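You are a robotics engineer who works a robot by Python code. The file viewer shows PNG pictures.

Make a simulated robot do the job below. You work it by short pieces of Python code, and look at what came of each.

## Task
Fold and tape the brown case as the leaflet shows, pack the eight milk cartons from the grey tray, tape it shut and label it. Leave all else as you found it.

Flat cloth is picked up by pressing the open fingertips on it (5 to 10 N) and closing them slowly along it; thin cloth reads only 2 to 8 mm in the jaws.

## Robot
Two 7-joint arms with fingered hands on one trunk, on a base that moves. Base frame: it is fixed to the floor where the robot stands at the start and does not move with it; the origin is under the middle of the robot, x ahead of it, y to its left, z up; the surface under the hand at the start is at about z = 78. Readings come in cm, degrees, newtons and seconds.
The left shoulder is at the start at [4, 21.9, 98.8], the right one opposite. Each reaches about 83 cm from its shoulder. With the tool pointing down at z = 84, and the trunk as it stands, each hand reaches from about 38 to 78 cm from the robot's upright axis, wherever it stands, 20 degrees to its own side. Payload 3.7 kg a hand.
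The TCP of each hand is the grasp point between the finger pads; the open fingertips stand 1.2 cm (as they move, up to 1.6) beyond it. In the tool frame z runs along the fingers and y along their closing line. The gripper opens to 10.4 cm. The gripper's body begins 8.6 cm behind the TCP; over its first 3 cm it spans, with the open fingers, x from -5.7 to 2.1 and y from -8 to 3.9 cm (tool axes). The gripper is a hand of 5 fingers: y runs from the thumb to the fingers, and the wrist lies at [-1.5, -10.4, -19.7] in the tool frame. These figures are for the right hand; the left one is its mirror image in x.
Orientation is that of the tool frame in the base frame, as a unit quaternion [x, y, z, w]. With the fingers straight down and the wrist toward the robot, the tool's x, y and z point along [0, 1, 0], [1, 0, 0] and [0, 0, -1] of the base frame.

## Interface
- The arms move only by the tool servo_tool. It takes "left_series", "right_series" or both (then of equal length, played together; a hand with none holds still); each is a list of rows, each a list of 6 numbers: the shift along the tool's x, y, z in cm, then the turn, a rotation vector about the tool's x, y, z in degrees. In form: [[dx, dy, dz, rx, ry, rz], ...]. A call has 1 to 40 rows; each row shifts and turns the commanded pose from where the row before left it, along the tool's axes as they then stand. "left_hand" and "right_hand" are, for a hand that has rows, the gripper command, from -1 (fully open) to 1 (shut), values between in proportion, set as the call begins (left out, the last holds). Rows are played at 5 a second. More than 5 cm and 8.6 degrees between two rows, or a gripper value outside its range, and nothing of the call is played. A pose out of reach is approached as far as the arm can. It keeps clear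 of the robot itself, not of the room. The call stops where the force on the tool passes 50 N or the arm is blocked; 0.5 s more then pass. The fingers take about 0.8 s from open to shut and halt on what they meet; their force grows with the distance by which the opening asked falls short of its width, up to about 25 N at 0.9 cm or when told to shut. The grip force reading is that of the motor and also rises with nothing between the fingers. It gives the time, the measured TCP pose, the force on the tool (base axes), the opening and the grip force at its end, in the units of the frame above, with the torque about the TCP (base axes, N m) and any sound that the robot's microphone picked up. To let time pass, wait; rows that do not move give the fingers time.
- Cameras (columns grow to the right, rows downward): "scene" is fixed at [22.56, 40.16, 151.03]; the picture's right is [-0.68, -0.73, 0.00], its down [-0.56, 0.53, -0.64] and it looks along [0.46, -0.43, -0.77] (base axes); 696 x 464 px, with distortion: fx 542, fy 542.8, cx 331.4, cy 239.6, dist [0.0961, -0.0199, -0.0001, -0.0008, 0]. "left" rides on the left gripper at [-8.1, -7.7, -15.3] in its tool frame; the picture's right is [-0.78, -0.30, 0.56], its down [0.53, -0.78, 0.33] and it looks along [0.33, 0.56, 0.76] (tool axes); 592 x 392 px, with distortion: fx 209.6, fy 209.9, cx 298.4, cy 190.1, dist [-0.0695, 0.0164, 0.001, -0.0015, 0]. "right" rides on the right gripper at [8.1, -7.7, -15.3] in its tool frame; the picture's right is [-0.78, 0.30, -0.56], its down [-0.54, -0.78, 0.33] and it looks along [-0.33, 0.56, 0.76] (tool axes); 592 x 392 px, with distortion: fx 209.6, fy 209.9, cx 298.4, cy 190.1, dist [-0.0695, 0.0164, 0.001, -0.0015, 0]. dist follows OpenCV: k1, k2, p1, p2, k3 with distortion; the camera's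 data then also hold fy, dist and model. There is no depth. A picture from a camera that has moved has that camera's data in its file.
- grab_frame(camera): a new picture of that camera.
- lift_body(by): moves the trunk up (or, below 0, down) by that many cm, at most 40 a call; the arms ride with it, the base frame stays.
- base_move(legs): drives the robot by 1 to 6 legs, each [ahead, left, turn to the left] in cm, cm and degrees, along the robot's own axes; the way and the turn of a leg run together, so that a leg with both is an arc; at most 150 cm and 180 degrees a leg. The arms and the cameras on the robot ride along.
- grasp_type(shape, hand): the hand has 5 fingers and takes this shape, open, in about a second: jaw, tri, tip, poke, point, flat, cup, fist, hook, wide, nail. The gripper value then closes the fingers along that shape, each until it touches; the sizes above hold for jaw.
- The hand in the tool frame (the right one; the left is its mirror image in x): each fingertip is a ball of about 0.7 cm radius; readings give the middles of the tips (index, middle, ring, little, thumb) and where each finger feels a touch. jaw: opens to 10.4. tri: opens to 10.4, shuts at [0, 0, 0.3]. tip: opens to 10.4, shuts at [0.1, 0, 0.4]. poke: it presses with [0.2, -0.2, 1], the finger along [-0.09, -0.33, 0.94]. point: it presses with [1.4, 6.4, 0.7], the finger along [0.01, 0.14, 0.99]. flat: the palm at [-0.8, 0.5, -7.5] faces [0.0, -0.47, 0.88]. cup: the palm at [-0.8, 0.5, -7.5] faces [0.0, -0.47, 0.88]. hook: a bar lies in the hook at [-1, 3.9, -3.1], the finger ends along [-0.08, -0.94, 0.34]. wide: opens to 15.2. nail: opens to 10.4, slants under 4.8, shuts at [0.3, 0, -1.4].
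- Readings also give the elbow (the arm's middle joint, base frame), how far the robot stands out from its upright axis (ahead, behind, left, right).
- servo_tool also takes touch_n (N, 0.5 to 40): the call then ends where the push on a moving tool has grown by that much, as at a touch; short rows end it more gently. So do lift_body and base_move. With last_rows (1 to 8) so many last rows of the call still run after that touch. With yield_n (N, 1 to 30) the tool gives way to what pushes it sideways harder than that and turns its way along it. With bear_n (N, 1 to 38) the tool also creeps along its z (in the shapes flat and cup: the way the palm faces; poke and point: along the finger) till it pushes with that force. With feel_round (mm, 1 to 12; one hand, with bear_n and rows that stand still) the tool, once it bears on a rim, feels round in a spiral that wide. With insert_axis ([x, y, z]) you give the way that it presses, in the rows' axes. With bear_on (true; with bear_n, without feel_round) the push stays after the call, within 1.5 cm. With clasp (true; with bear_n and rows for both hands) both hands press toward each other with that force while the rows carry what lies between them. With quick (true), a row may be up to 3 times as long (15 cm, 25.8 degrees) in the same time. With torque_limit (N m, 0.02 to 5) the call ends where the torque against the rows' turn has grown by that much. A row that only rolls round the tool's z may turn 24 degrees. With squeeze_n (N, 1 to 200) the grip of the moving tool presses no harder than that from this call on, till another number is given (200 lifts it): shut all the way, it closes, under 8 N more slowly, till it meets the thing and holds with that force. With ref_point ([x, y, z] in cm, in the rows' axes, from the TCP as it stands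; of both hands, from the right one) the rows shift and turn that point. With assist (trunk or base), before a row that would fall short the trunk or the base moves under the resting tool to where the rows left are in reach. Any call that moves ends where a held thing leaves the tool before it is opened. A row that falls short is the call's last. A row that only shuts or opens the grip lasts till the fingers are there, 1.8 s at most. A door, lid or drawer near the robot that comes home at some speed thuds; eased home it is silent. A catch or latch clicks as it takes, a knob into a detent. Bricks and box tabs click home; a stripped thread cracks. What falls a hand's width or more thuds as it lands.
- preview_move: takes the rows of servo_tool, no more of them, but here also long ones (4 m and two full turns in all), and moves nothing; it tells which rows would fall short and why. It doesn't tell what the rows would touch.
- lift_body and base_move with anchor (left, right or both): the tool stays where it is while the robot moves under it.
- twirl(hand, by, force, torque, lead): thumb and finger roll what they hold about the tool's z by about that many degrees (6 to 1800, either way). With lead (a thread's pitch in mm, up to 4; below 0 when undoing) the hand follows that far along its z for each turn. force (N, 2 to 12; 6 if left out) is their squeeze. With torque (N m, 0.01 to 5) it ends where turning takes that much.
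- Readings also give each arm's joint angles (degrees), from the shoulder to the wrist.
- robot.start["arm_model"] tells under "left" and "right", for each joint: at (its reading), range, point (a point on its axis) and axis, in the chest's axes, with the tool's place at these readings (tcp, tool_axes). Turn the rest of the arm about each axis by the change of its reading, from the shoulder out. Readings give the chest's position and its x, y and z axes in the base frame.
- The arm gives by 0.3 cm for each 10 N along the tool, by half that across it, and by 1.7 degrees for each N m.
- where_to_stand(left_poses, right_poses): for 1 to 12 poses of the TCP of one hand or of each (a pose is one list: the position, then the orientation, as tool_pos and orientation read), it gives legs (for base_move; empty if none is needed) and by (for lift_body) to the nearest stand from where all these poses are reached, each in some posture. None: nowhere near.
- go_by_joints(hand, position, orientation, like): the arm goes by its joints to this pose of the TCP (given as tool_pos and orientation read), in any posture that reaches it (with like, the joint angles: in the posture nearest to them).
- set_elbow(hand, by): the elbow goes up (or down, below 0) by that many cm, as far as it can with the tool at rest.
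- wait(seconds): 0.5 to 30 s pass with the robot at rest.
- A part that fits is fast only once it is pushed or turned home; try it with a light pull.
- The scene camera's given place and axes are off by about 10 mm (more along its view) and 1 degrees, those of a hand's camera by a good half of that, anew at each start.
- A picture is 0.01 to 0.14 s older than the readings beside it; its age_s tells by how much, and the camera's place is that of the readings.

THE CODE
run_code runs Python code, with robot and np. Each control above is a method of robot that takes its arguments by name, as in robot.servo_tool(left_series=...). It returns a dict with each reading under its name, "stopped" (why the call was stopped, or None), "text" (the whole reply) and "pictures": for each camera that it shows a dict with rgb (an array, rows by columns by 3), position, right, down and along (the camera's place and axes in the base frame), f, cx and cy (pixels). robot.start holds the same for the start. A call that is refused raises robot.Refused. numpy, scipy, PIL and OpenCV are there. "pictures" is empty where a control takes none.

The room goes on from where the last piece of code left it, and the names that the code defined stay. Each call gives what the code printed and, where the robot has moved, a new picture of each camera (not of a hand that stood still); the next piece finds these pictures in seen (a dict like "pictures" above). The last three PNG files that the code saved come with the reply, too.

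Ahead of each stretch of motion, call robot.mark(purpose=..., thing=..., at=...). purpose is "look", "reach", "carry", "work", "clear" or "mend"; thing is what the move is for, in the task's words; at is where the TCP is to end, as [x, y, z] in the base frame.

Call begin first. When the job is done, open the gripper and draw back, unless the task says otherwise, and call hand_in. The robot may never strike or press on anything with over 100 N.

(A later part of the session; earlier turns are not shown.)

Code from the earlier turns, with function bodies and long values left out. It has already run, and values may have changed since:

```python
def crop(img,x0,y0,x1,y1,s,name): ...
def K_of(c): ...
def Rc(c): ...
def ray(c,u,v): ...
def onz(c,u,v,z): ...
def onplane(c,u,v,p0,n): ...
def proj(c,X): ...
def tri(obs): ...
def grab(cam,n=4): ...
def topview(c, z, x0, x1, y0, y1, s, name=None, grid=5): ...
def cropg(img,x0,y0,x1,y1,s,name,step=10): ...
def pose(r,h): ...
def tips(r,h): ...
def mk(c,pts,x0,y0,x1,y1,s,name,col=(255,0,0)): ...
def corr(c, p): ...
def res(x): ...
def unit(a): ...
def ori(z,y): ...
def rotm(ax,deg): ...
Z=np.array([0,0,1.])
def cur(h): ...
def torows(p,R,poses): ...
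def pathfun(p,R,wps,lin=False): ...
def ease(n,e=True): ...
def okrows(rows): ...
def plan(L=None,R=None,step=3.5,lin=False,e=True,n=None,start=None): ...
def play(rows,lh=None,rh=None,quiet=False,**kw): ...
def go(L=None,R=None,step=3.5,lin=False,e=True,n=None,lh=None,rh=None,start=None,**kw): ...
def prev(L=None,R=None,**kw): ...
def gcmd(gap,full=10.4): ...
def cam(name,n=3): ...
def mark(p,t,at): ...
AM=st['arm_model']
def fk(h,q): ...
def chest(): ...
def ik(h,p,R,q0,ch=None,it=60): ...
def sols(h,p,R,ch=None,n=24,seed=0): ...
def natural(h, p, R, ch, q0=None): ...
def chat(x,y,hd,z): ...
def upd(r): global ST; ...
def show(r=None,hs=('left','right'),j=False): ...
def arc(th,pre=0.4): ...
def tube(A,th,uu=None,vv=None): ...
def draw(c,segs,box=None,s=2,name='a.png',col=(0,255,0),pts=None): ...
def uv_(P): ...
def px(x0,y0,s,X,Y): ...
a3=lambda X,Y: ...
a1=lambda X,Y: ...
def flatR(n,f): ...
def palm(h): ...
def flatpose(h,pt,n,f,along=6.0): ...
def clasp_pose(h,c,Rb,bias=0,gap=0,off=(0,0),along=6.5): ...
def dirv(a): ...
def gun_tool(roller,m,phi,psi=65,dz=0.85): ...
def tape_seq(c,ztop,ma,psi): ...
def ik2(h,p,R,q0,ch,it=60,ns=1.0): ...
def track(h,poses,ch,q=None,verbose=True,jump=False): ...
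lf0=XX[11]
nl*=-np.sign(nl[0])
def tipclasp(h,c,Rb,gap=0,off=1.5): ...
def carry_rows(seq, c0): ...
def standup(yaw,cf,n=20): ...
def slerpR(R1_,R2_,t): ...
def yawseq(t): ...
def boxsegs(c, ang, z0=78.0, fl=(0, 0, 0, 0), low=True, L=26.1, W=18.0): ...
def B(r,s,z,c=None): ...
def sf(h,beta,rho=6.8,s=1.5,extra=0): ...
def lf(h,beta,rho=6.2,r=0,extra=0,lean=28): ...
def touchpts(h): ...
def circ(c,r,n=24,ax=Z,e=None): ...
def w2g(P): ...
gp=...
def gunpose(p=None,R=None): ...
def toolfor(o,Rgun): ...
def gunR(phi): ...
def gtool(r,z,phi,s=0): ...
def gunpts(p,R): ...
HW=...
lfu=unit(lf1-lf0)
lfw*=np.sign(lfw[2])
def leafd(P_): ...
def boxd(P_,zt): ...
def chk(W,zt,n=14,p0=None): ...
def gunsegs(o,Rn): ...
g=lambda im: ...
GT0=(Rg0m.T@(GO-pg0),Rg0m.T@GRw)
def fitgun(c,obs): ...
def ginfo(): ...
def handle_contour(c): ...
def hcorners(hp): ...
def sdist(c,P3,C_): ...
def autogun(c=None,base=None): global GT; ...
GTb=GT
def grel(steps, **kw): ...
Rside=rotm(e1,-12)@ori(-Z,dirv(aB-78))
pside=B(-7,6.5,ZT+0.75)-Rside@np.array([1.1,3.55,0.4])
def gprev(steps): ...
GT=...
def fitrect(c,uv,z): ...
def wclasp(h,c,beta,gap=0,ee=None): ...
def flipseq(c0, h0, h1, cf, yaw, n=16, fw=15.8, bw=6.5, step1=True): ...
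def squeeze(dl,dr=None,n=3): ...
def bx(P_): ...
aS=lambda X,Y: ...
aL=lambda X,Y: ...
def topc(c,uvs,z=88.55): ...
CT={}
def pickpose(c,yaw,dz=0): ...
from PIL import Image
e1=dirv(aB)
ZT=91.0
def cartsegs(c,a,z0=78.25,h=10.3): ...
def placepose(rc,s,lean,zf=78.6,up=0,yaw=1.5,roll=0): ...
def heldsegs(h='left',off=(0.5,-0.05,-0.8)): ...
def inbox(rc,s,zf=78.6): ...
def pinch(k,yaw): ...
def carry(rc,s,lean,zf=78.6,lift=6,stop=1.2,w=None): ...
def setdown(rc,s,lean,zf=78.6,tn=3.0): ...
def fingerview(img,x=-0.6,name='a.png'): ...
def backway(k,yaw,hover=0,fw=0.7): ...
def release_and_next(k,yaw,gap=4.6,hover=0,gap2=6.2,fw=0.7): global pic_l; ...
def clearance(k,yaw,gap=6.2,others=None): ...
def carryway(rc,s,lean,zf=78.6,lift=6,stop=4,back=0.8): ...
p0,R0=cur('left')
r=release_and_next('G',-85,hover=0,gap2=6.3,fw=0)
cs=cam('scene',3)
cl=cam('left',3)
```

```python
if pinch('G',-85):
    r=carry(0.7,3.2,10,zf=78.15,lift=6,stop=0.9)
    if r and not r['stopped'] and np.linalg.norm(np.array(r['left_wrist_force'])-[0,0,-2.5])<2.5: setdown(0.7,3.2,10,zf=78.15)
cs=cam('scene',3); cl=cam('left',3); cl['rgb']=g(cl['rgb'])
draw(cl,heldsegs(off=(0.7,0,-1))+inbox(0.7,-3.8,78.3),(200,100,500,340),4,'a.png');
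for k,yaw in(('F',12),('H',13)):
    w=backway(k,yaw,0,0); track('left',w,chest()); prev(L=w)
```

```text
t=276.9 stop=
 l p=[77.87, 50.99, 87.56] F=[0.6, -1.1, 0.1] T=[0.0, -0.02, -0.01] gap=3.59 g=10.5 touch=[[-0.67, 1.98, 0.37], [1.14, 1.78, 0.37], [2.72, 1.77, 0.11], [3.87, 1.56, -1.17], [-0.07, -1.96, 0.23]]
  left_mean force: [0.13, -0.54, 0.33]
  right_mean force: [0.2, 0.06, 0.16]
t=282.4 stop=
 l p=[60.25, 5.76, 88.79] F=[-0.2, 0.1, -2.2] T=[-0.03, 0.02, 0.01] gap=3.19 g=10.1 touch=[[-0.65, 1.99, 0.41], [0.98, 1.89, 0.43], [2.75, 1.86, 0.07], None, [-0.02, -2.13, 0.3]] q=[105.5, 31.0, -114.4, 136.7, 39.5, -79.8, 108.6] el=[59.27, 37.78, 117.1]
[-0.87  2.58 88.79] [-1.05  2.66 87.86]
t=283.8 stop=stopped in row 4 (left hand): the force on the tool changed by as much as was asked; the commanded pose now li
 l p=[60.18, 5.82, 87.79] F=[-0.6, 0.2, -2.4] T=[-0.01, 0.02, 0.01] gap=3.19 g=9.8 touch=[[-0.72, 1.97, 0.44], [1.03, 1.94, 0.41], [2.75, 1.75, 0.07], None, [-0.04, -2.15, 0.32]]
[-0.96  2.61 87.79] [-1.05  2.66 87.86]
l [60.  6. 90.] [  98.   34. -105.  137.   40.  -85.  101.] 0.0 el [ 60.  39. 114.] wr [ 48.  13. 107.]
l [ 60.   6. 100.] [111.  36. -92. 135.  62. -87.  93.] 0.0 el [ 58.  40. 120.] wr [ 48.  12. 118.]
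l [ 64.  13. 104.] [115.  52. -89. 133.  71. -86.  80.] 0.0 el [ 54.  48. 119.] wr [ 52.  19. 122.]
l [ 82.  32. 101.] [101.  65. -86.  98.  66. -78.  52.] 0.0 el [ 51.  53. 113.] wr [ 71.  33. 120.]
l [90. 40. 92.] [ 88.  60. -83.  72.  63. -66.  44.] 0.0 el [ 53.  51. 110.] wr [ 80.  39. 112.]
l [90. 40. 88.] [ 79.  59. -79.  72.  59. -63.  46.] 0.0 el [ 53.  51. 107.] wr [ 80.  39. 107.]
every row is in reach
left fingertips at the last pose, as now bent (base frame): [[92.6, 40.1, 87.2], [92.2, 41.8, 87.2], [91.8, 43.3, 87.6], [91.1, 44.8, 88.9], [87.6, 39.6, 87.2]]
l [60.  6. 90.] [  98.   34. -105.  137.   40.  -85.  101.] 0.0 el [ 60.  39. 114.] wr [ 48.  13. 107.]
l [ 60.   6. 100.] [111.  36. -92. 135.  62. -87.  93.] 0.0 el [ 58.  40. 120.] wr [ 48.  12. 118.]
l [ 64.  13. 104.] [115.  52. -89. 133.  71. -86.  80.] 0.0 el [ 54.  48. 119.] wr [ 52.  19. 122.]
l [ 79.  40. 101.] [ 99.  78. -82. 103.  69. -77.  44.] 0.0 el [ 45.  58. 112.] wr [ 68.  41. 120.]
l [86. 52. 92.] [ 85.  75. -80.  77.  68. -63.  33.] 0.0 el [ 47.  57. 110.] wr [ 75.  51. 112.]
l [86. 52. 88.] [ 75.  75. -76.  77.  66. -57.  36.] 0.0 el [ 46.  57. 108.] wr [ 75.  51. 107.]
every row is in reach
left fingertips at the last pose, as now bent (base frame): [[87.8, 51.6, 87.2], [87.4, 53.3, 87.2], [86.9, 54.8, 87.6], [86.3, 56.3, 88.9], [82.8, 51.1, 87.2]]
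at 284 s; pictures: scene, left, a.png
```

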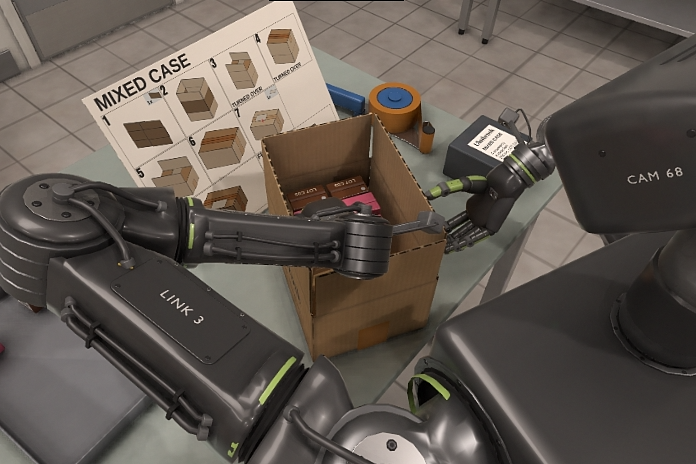

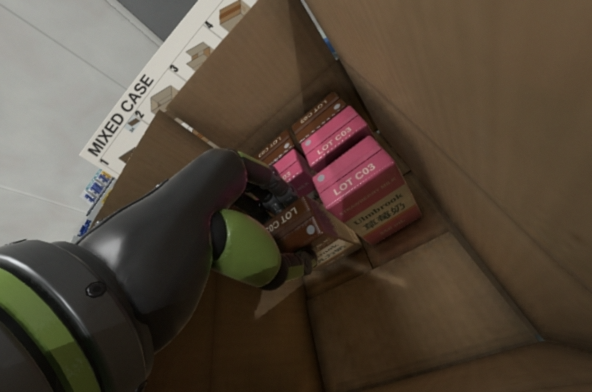

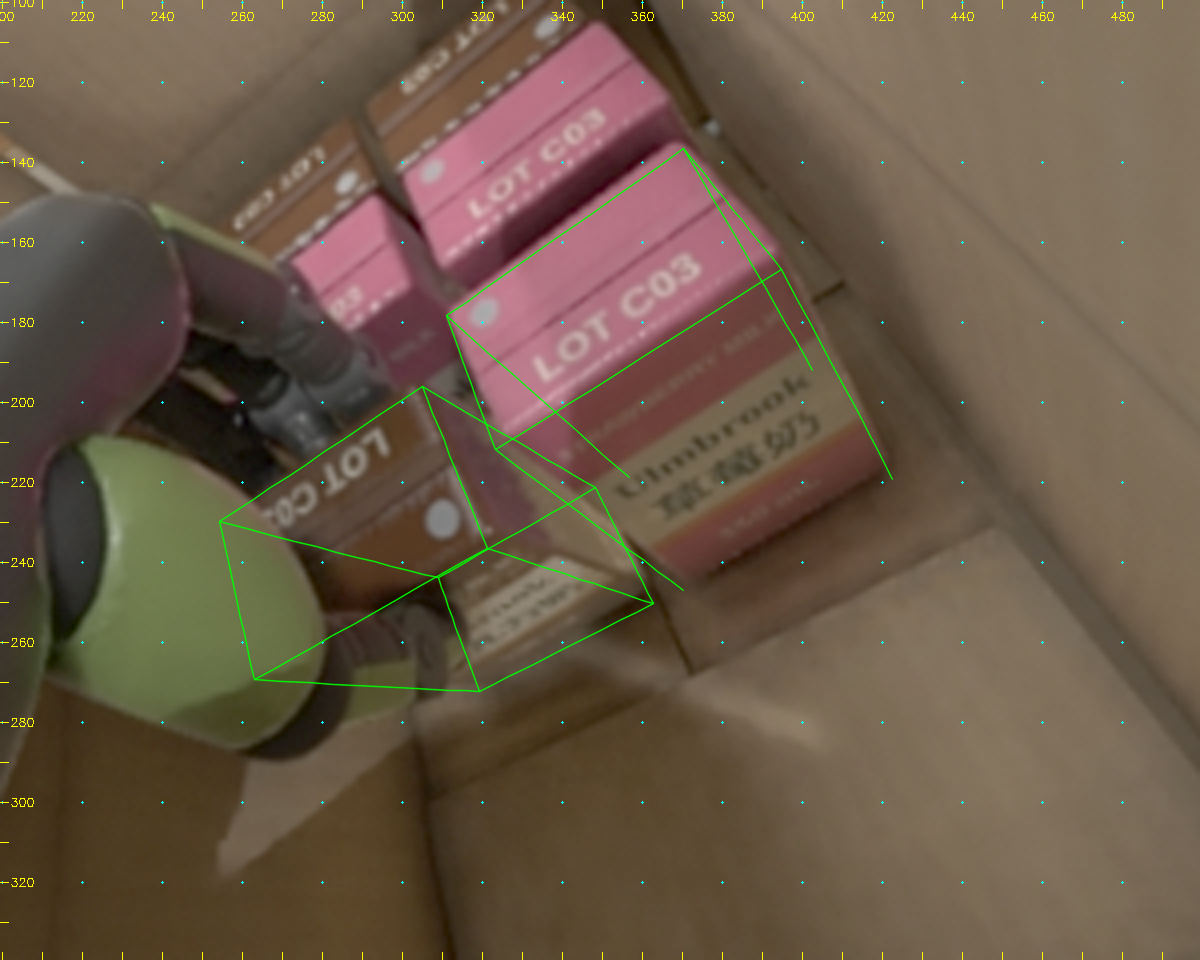

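```python
r=release_and_next('H',13,hover=0,gap2=6.3,fw=0)
cs=cam('scene',3); cl=cam('left',3)
draw(cs,inbox(0.7,-3.8,78.3)+inbox(0.9,3.4,78.3),(240,100,470,380),4,'a.png');
draw(cl,sum([cartsegs(*CT[k]) for k in 'FH'],[]),(200,100,500,340),4,'b.png');
w=carryway(-6.3,-3.8,0,78.6,6,0.9,0.0); print([bx(a[0]) for a in w]); track('left',w,chest()); prev(L=w)
```

```text
t=286.6 stop=
 l p=[59.99, 5.86, 100.68] F=[1.1, 0.3, -0.6] T=[0.01, -0.03, -0.04] gap=4.77 g=0.0
t=291.0 stop=
 l p=[85.27, 51.41, 87.31] F=[0.4, 0.0, -0.1] T=[0.0, 0.01, 0.0] gap=6.04 g=0.1 q=[105.7, 74.7, -116.6, 77.8, 73.4, -49.1, 40.4] el=[46.75, 56.95, 112.09]
[array([ 2.61, 54.53, 93.31]), array([-4.000e-02,  3.732e+01,  1.075e+02]), array([ -4. ,  11.5, 112.3]), array([ -4.  ,  -1.51, 110.  ]), array([ -5.46,  -4.3 , 101.  ]), array([-6.08, -4.3 , 92.6 ]), array([-6.18, -4.3 , 89.  ])]
l [85. 51. 93.] [ 99.  76. -96.  78.  72. -61.  35.] 0.0 el [ 46.  57. 112.] wr [ 75.  51. 113.]
l [ 76.  37. 108.] [109.  75. -80. 104.  78. -88.  39.] 0.0 el [ 46.  57. 114.] wr [ 65.  39. 127.]
l [ 61.  15. 112.] [123.  49. -80. 122.  92. -96.  71.] 0.0 el [ 53.  48. 123.] wr [ 52.  20. 132.]
l [ 56.   3. 110.] [126.  28. -85. 120.  91. -89.  86.] 0.0 el [ 55.  37. 128.] wr [ 47.   9. 130.]
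l [ 53.   1. 101.] [121.  21. -94. 129.  80. -84. 102.] 0.0 el [ 57.  33. 126.] wr [ 44.   7. 121.]
l [53.  2. 93.] [ 111.   18. -103.  134.   65.  -84.  111.] 0.0 el [ 59.  31. 121.] wr [ 44.   7. 112.]
l [53.  2. 89.] [ 104.   17. -105.  134.   57.  -86.  113.] 0.0 el [ 60.  30. 117.] wr [ 44.   7. 109.]
every row is in reach
left fingertips at the last pose, as now bent (base frame): [[56.0, -0.3, 88.8], [56.6, 1.2, 88.7], [57.4, 2.7, 89.0], [58.2, 3.9, 90.4], [49.1, 3.3, 88.8]]
at 291 s; pictures: scene, left, a.png, b.png
```

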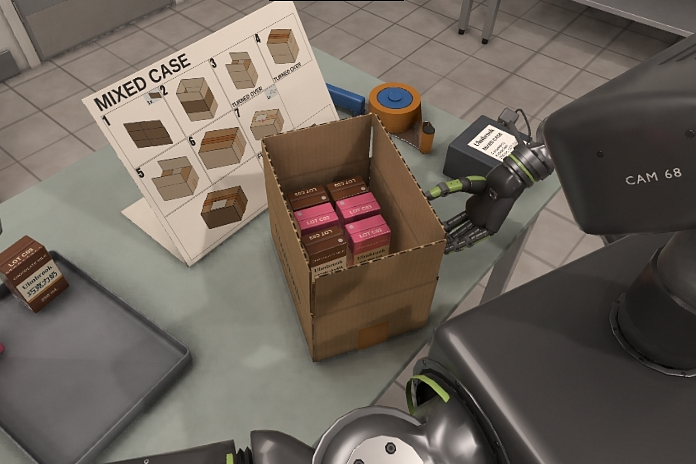

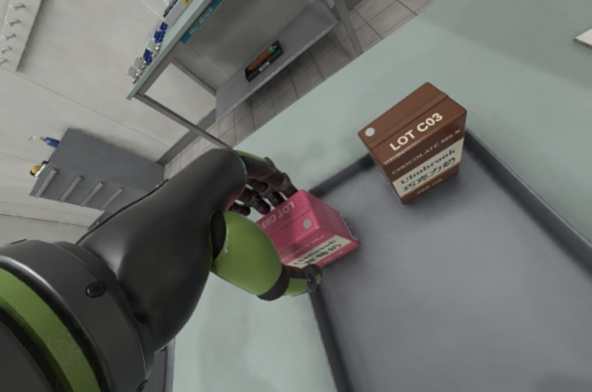

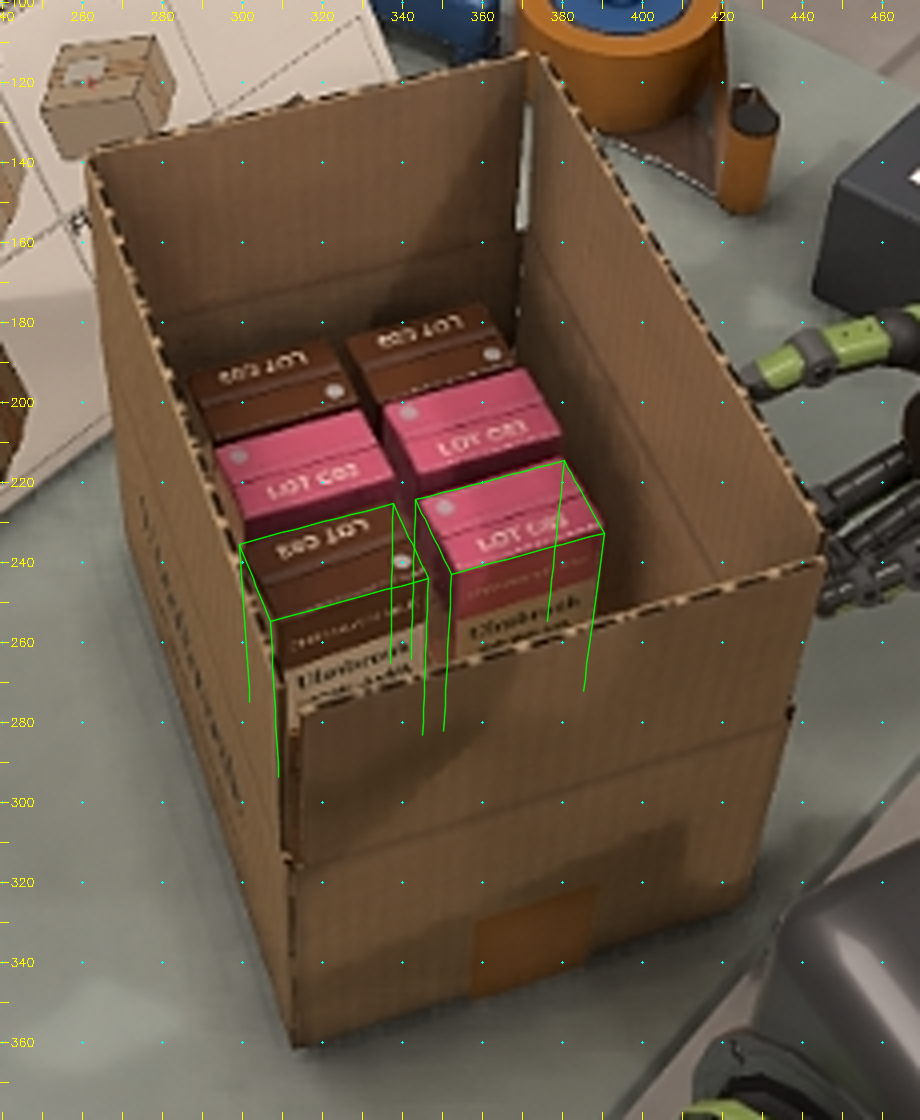

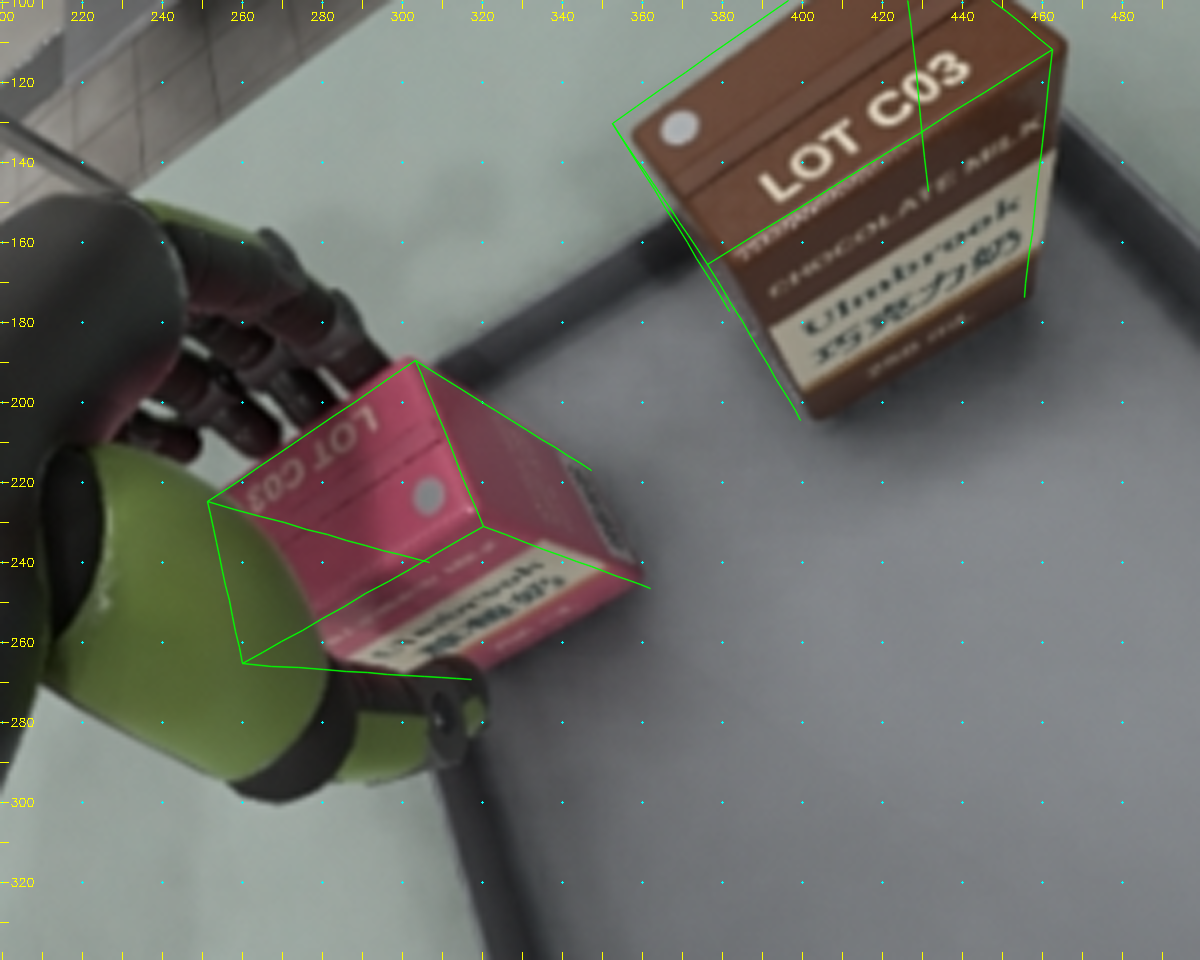

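```python
def lastrow(s):
    pt,Rt=placepose(-6.35,s,0,78.6); w=carryway(-6.35,s,0,78.6,6,0.9,0.0)[:4]
    w.append((pt+2.1*e1+7.5*Z,Rt))
    r=carry(-6.35,s,0,w=w)
    if r is None or r['stopped']: return r
    r=go(L=[(pt+1.7*e1+4*Z,Rt),(pt+0.1*e1+1.5*Z,Rt),(pt+0.15*Z,Rt)],step=0.6,e=False,touch_n=8,quiet=True); show(r,['left']); print(bx(cur('left')[0]),bx(pt)); return r
if pinch('H',13): r=lastrow(-3.8)
cs=cam('scene',3)
cropg(cs['rgb'],240,100,500,380,4,'a.png');
```

```text
t=293.0 stop=
 l p=[85.69, 51.59, 87.88] F=[0.2, -0.5, 1.0] T=[-0.01, 0.01, 0.01] gap=3.62 g=10.2 touch=[[-0.66, 2.01, 0.46], [1.03, 1.93, 0.37], [2.65, 1.86, -0.04], None, [0.01, -2.01, 0.29]]
  left_mean force: [-0.16, -0.01, -0.2]
  right_mean force: [-0.14, -0.25, 0.09]
t=298.6 stop=
 l p=[54.64, 0.74, 95.58] F=[0.4, -0.7, -2.7] T=[-0.03, 0.01, 0.0] gap=3.61 g=9.8 touch=[[-0.58, 2.02, 0.32], [1.0, 1.9, 0.21], [2.68, 1.81, 0.07], None, [-0.02, -2.02, 0.24]] q=[122.2, 18.1, -106.7, 129.5, 73.0, -74.5, 107.1] el=[56.5, 31.08, 125.91]
[-3.84 -4.33 95.58] [-6.13 -4.3  88.1 ]
t=302.1 stop=
 l p=[52.33, 1.79, 88.46] F=[0.2, 0.3, 0.1] T=[0.19, 0.2, 0.04] gap=3.55 g=10.1 touch=[[-0.62, 1.95, 0.35], [1.16, 1.92, 0.25], [2.65, 1.82, 0.13], None, [-0.04, -2.0, 0.34]]
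[-6.38 -4.35 88.46] [-6.13 -4.3  88.1 ]
at 302 s; pictures: scene, left, a.png
```

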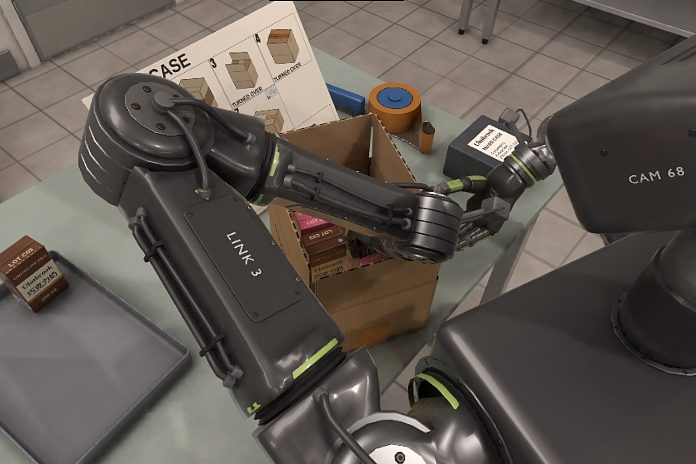

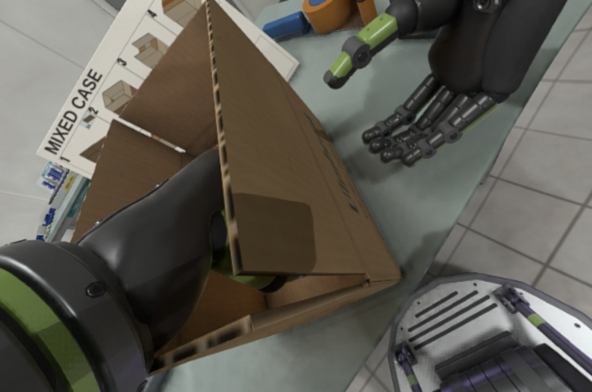

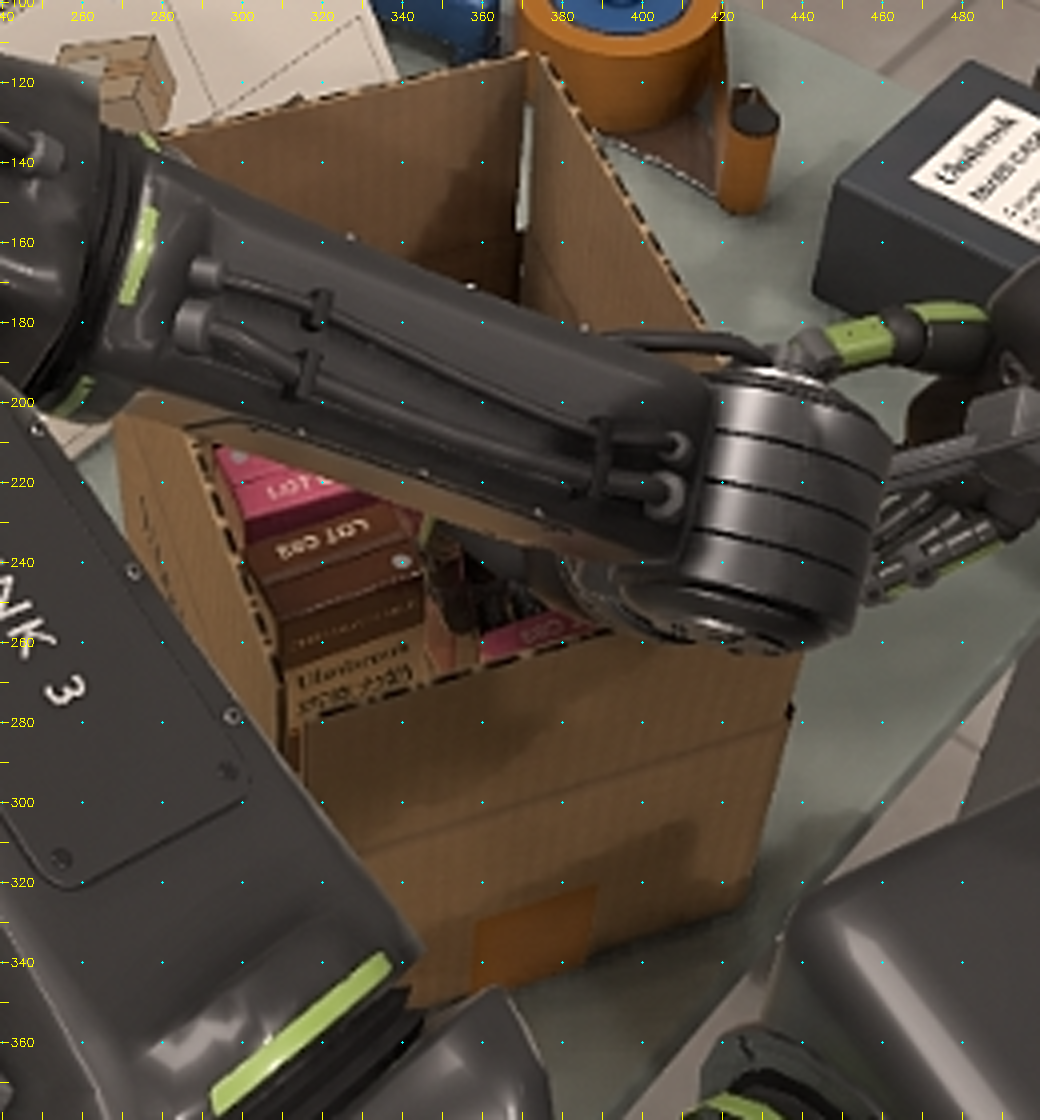

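```python
p0,R0=cur('left')
play({'left_series':torows(p0,R0,[(p0-0.25*Z,R0)])},quiet=True); show(None,['left'])
CT['F']=(np.array([90.3,40.4]),102.)
r=release_and_next('F',12,hover=0,gap2=6.3,fw=0)
cs=cam('scene',3); cl=cam('left',3)
draw(cs,inbox(-6.5,-3.8,78.6),(240,100,470,380),4,'a.png');
draw(cl,sum([cartsegs(*CT[k]) for k in 'F'],[]),(200,100,500,340),4,'b.png');
Image.fromarray(g(pic_l['rgb'])).resize((1184,784),Image.LANCZOS).save('c.png')
```

```text
t=302.6 stop=
 l p=[52.38, 1.86, 88.37] F=[0.0, 1.0, 4.1] T=[0.24, 0.38, -0.05] gap=3.55 g=10.1 touch=[[-0.62, 2.02, 0.39], [1.15, 1.94, 0.25], [2.69, 1.78, 0.11], None, [0.01, -2.03, 0.32]]
t=306.7 stop=
 l p=[53.68, 2.43, 100.09] F=[0.1, 1.2, 0.3] T=[-0.05, -0.02, -0.01] gap=4.57 g=0.1
t=310.9 stop=
 l p=[90.54, 40.1, 88.0] F=[-1.2, 1.0, 0.0] T=[0.01, -0.01, -0.01] gap=6.16 g=0.3 q=[104.9, 57.5, -118.9, 72.6, 73.3, -50.3, 52.6] el=[53.14, 50.67, 113.82]
at 311 s; pictures: scene, left, a.png, b.png, c.png
```

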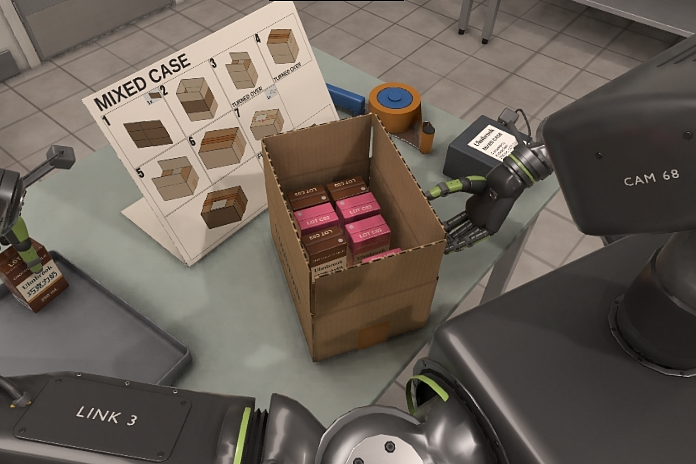

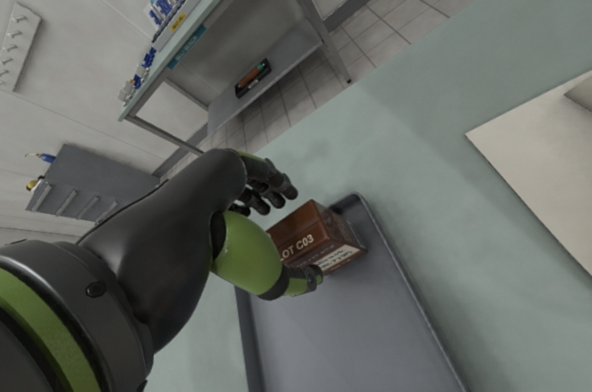

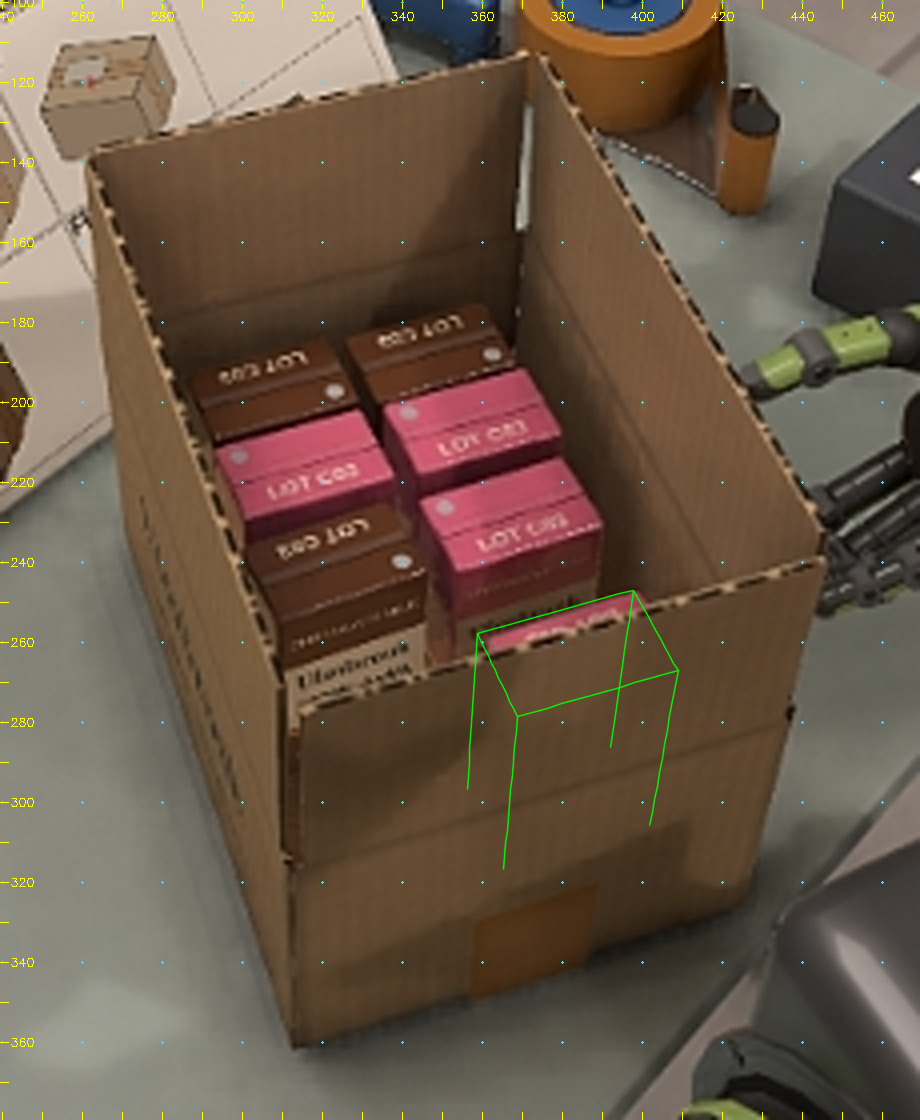

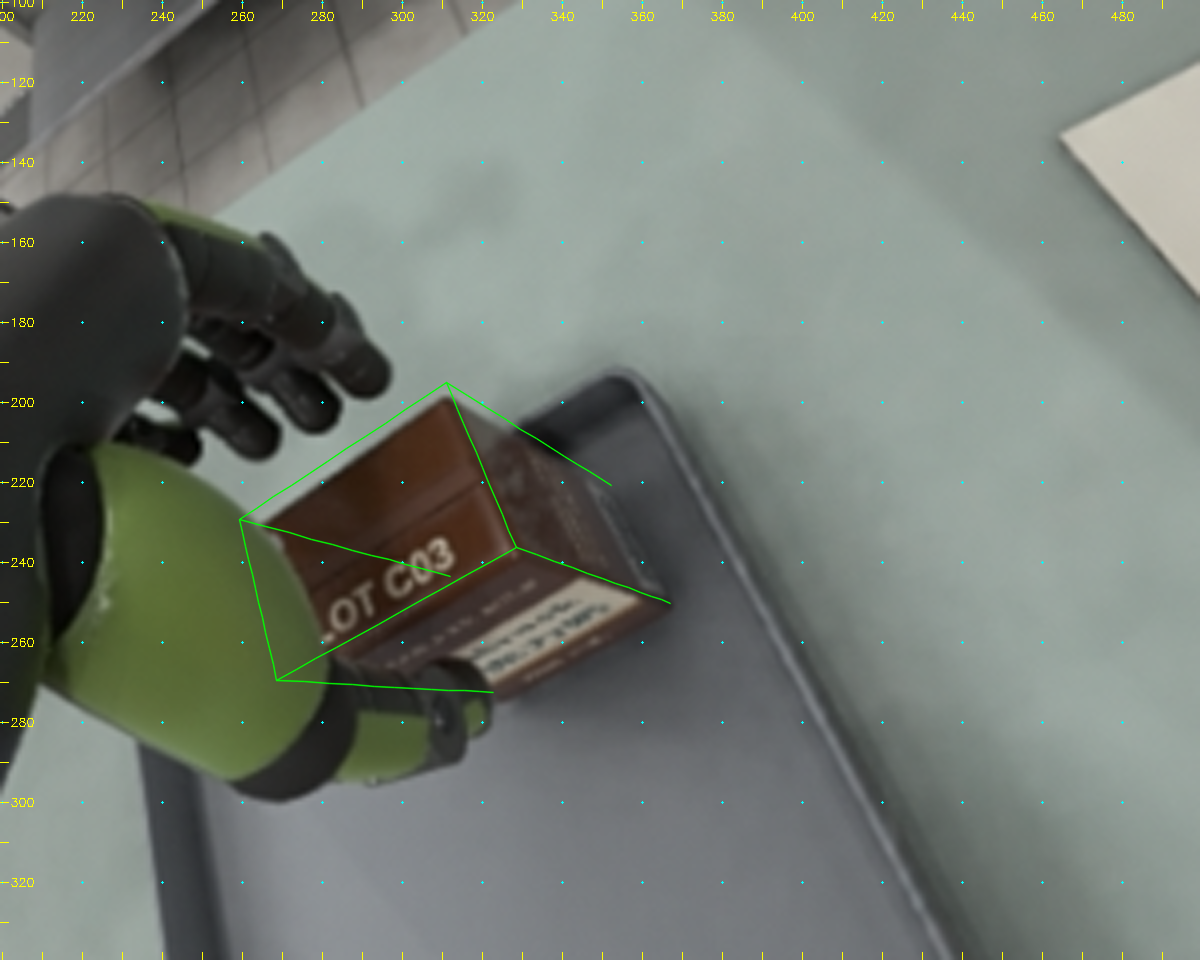

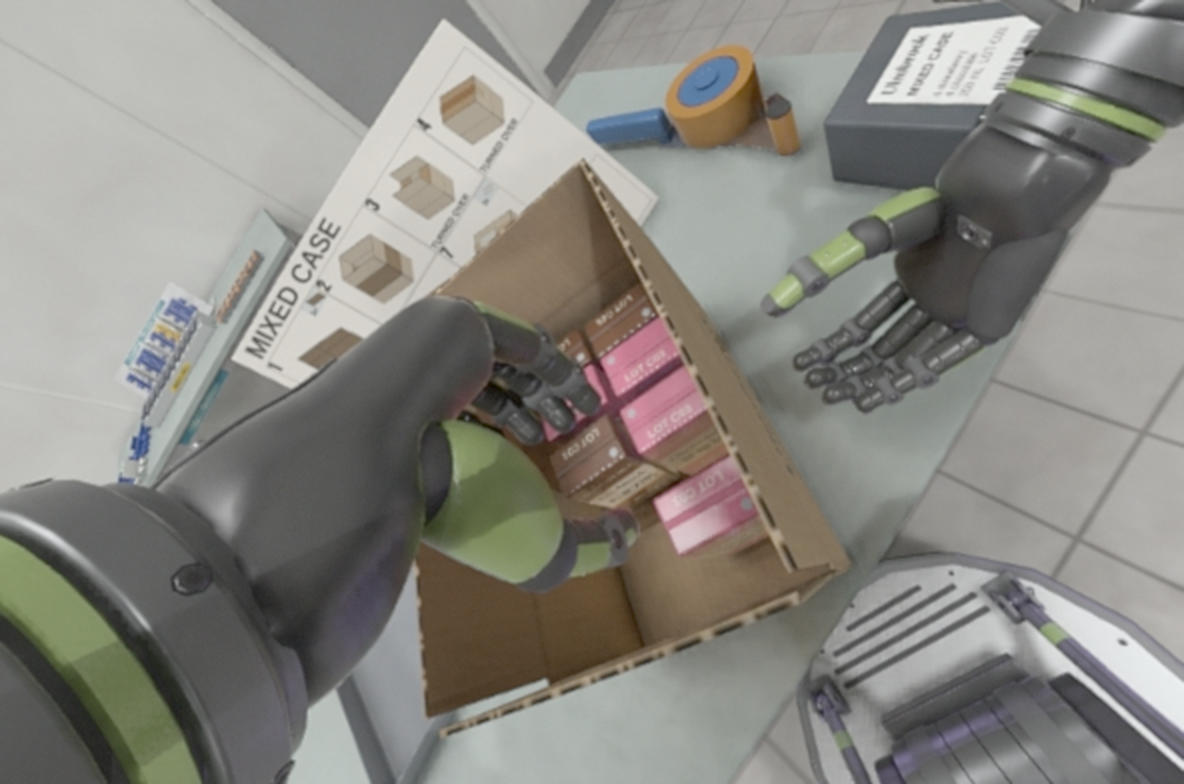

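```python
CT['F']=(np.array([90.0,40.3]),102.)
if pinch('F',12): r=lastrow(3.3)
cs=cam('scene',3); cl=cam('left',3); cl['rgb']=g(cl['rgb'])
draw(cl,heldsegs()+inbox(-6.6,-3.8,78.6),(200,100,500,340),4,'a.png');
```

```text
t=313.0 stop=
 l p=[90.03, 39.83, 87.81] F=[0.0, -0.1, 0.0] T=[0.05, 0.0, -0.01] gap=3.42 g=9.9 touch=[[-0.63, 1.94, 0.42], [1.0, 1.85, 0.37], [2.76, 1.69, 0.04], None, [0.03, -2.06, 0.35]]
  left_mean force: [0.17, 0.12, 0.15]
  right_mean force: [0.18, -0.01, -0.06]
t=318.0 stop=
 l p=[57.31, 7.18, 95.49] F=[-0.4, -0.5, -3.9] T=[-0.01, 0.0, -0.04] gap=3.31 g=9.9 touch=[[-0.61, 1.87, 0.3], [1.07, 1.97, 0.39], [2.65, 1.78, 0.0], None, [-0.02, -2.1, 0.28]] q=[123.7, 33.0, -111.3, 136.0, 70.0, -71.6, 99.7] el=[55.65, 39.71, 124.99]
[-4.13  2.63 95.49] [-6.42  2.8  88.1 ]
t=321.7 stop=
 l p=[55.18, 8.23, 88.33] F=[1.1, 1.8, 1.6] T=[0.14, 0.28, -0.08] gap=3.3 g=10.2 touch=[[-0.64, 1.89, 0.43], [1.02, 1.8, 0.38], [2.86, 1.71, -0.04], None, [-0.01, -2.04, 0.37]]
[-6.51  2.69 88.33] [-6.42  2.8  88.1 ]
at 322 s; pictures: scene, left, a.png
```

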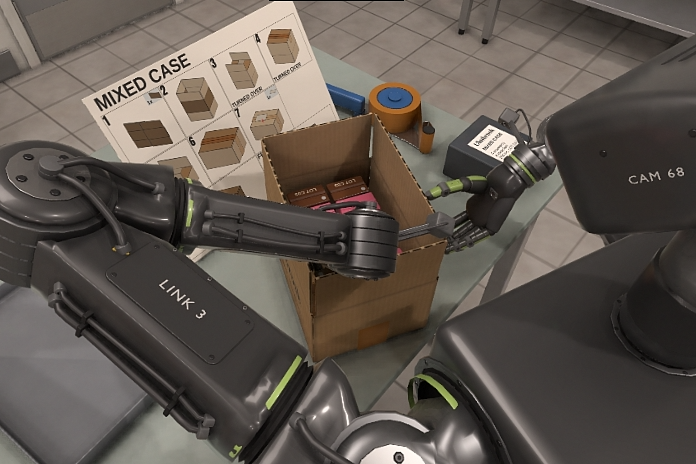

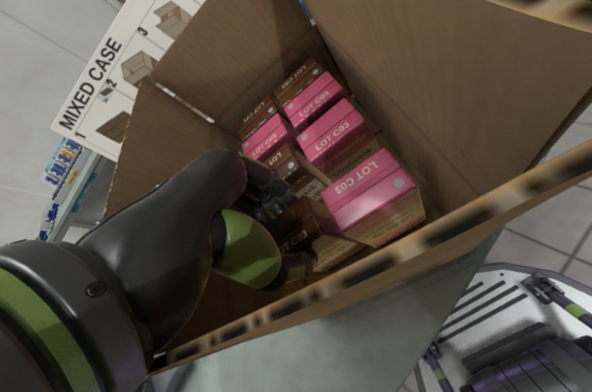

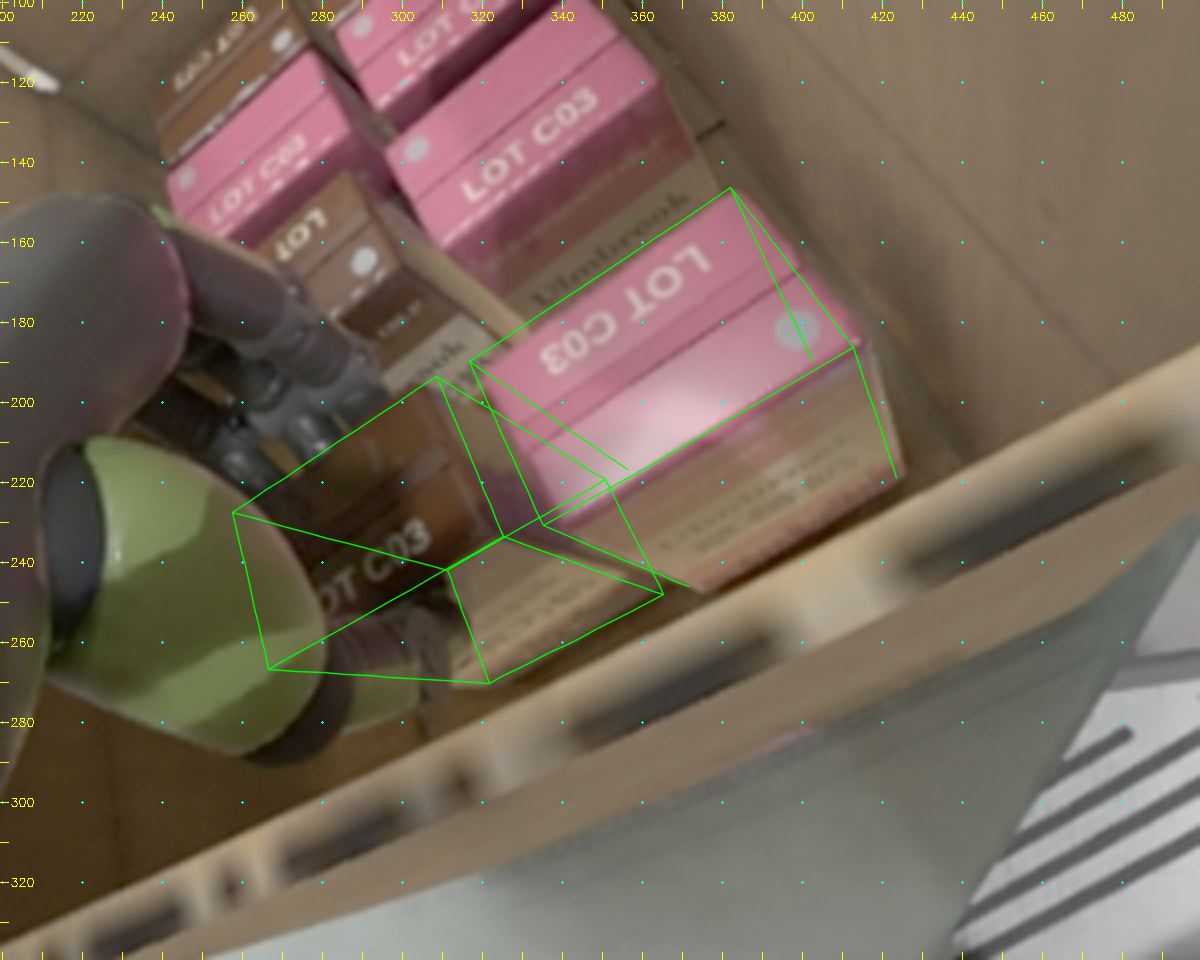

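```python
print(gp); print(HW); print(GT0,GTb,GT); print(lf0,lfu,lfw,nl); print(Rside,pside); print(AM['right']['range'],AM['left']['range'])
GT=GTb
for r_,z_,ph in((18,95,-30),(15.5,86,-30),(14.4,86,-30),(14.4,86,-20),(14.4,90,-30),(13,92,-20),(5,92,0),(-11,92,17),(-14.2,91,30),(-14.2,85,30),(-14.2,85,10)):
    p,R=gtool(r_,z_,ph); G_=gunpts(p,R); H_=p+HW@R.T
    print(r_,z_,ph,'tcp',bx(p),'wrist',bx(p+R@np.array([-1.5,-10.4,-19.7])),'cam',bx(p+R@np.array([8.1,-7.7,-15.3])),'leaf',leafd(G_).round(1),leafd(H_).round(1),'box',boxd(G_,ZT).round(1),boxd(H_,ZT).round(1),'minz',G_[:,2].min().round(1),H_[:,2].min().round(1))
```

```text
{'roll': array([ 1.20074977e+01, -4.44089210e-16,  0.00000000e+00]), 'rollerTop': array([ 0.  ,  0.  , -2.48]), 'rollerBot': array([0.  , 0.  , 2.85]), 'blade': array([ 2.01249258,  1.38288597, -2.45      ]), 'hend': array([ 26.93442124, -11.14178856,   0.05      ]), 'hstart': array([15.8638382, -5.3029367,  0.05     ]), 'plateL': array([16.38851038, -7.4765786 ,  3.05      ])}
[[  0.6   7.4   0. ]
 [ -4.3   7.   -1.9]
 [  0.   -7.4   0. ]
 [ -1.    8.   -3. ]
 [  8.1  -7.7 -15.3]
 [ 10.   -7.7 -15.3]
 [ -1.5 -10.4 -19.7]
 [ -5.8   0.   -8. ]
 [ -5.8  -4.  -11. ]
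 [  0.   -8.   -8. ]]
(array([-9.71471981, -8.23484886, -0.23256123]), array([[ 7.42330023e-01, -6.70033730e-01,  9.68515250e-04],
       [ 6.70031786e-01,  7.42322258e-01, -3.88206526e-03],
       [ 1.88216424e-03,  3.53070960e-03,  9.99991996e-01]])) (array([-9.71612815, -8.26199973, -0.02917587]), array([[ 0.72542917, -0.6881826 , -0.01253902],
       [ 0.68822312,  0.72549771, -0.00141717],
       [ 0.0100723 , -0.00760159,  0.99992038]])) (array([-10.27983221,  -7.39913379,   0.07805355]), array([[ 0.76809984, -0.64023862, -0.01082311],
       [ 0.6403143 ,  0.76785246,  0.02000472],
       [-0.00449725, -0.02229582,  0.9997413 ]]))
[79.66108149 20.78058101 78.20486082] [ 1.04269009e-01 -9.94549095e-01 -2.67270931e-04] [0.48313588 0.0504173  0.87409257] [-0.8693145  -0.09126989  0.48575932]
[[ 0.9661204  -0.24084258 -0.09276974]
 [-0.25444602 -0.94901853 -0.18606732]
 [-0.04322727  0.20336832 -0.9781476 ]] [ 56.01511188  14.66379138 100.6668515 ]
[[-66.0, 170.0], [-23.0, 147.0], [-147.0, 147.0], [2.0, 144.0], [-164.0, 164.0], [-115.0, 115.0], [-172.0, 172.0]] [[-66.0, 170.0], [-23.0, 147.0], [-147.0, 147.0], [2.0, 144.0], [-164.0, 164.0], [-115.0, 115.0], [-172.0, 172.0]]
18 95 -30 tcp [ 2.3770e+01 -1.0000e-01  1.0637e+02] wrist [ 14.03 -19.77 102.24] cam [ 14.41 -15.49 112.26] leaf 7.9 8.4 box 6.2 12.0 minz 95.0 99.7
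15.5 86 -30 tcp [21.27 -0.1  97.37] wrist [ 11.53 -19.77  93.24] cam [ 11.91 -15.49 103.26] leaf 5.4 5.9 box 2.3 4.4 minz 86.0 90.7
14.4 86 -30 tcp [20.17 -0.1  97.37] wrist [ 10.43 -19.77  93.24] cam [ 10.81 -15.49 103.26] leaf 6.2 6.7 box 1.2 4.4 minz 86.0 90.7
14.4 86 -20 tcp [18.1 -0.1 98.2] wrist [  9.24 -19.77  92.45] cam [  7.87 -15.49 102.38] leaf 8.2 9.1 box 1.2 3.9 minz 86.0 91.2
14.4 90 -30 tcp [ 2.0170e+01 -1.0000e-01  1.0137e+02] wrist [ 10.43 -19.77  97.24] cam [ 10.81 -15.49 107.26] leaf 8.2 8.7 box 1.2 6.0 minz 90.0 94.7
13 92 -20 tcp [ 1.670e+01 -1.000e-01  1.042e+02] wrist [  7.84 -19.77  98.45] cam [  6.47 -15.49 108.38] leaf 12.1 13.1 box 1.0 6.8 minz 92.0 97.2
5 92 0 tcp [ 4.3100e+00 -1.0000e-01  1.0473e+02] wrist [ -2.06 -19.77  96.29] cam [ -6.74 -15.49 105.16] leaf 20.4 24.1 box 1.0 6.9 minz 92.0 96.3
-11 92 17 tcp [-1.5390e+01 -1.0000e-01  1.0398e+02] wrist [-19.   -19.77  94.04] cam [-26.07 -15.49 101.15] leaf 32.4 40.2 box 1.0 6.8 minz 92.0 94.0
-14.2 91 30 tcp [-2.1170e+01 -1.0000e-01  1.0168e+02] wrist [-22.46 -19.77  91.19] cam [-30.94 -15.49  96.53] leaf 34.3 44.2 box 1.0 6.4 minz 91.0 91.2
-14.2 85 30 tcp [-21.17  -0.1   95.68] wrist [-22.46 -19.77  85.19] cam [-30.94 -15.49  90.53] leaf 31.4 41.3 box 0.8 3.8 minz 85.0 85.2
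-14.2 85 10 tcp [-17.09  -0.1   97.42] wrist [-21.89 -19.77  88.  ] cam [-28.04 -15.49  95.92] leaf 31.4 37.5 box -0.0 2.4 minz 85.0 88.0
at 322 s; pictures: none, as the robot has not moved
```

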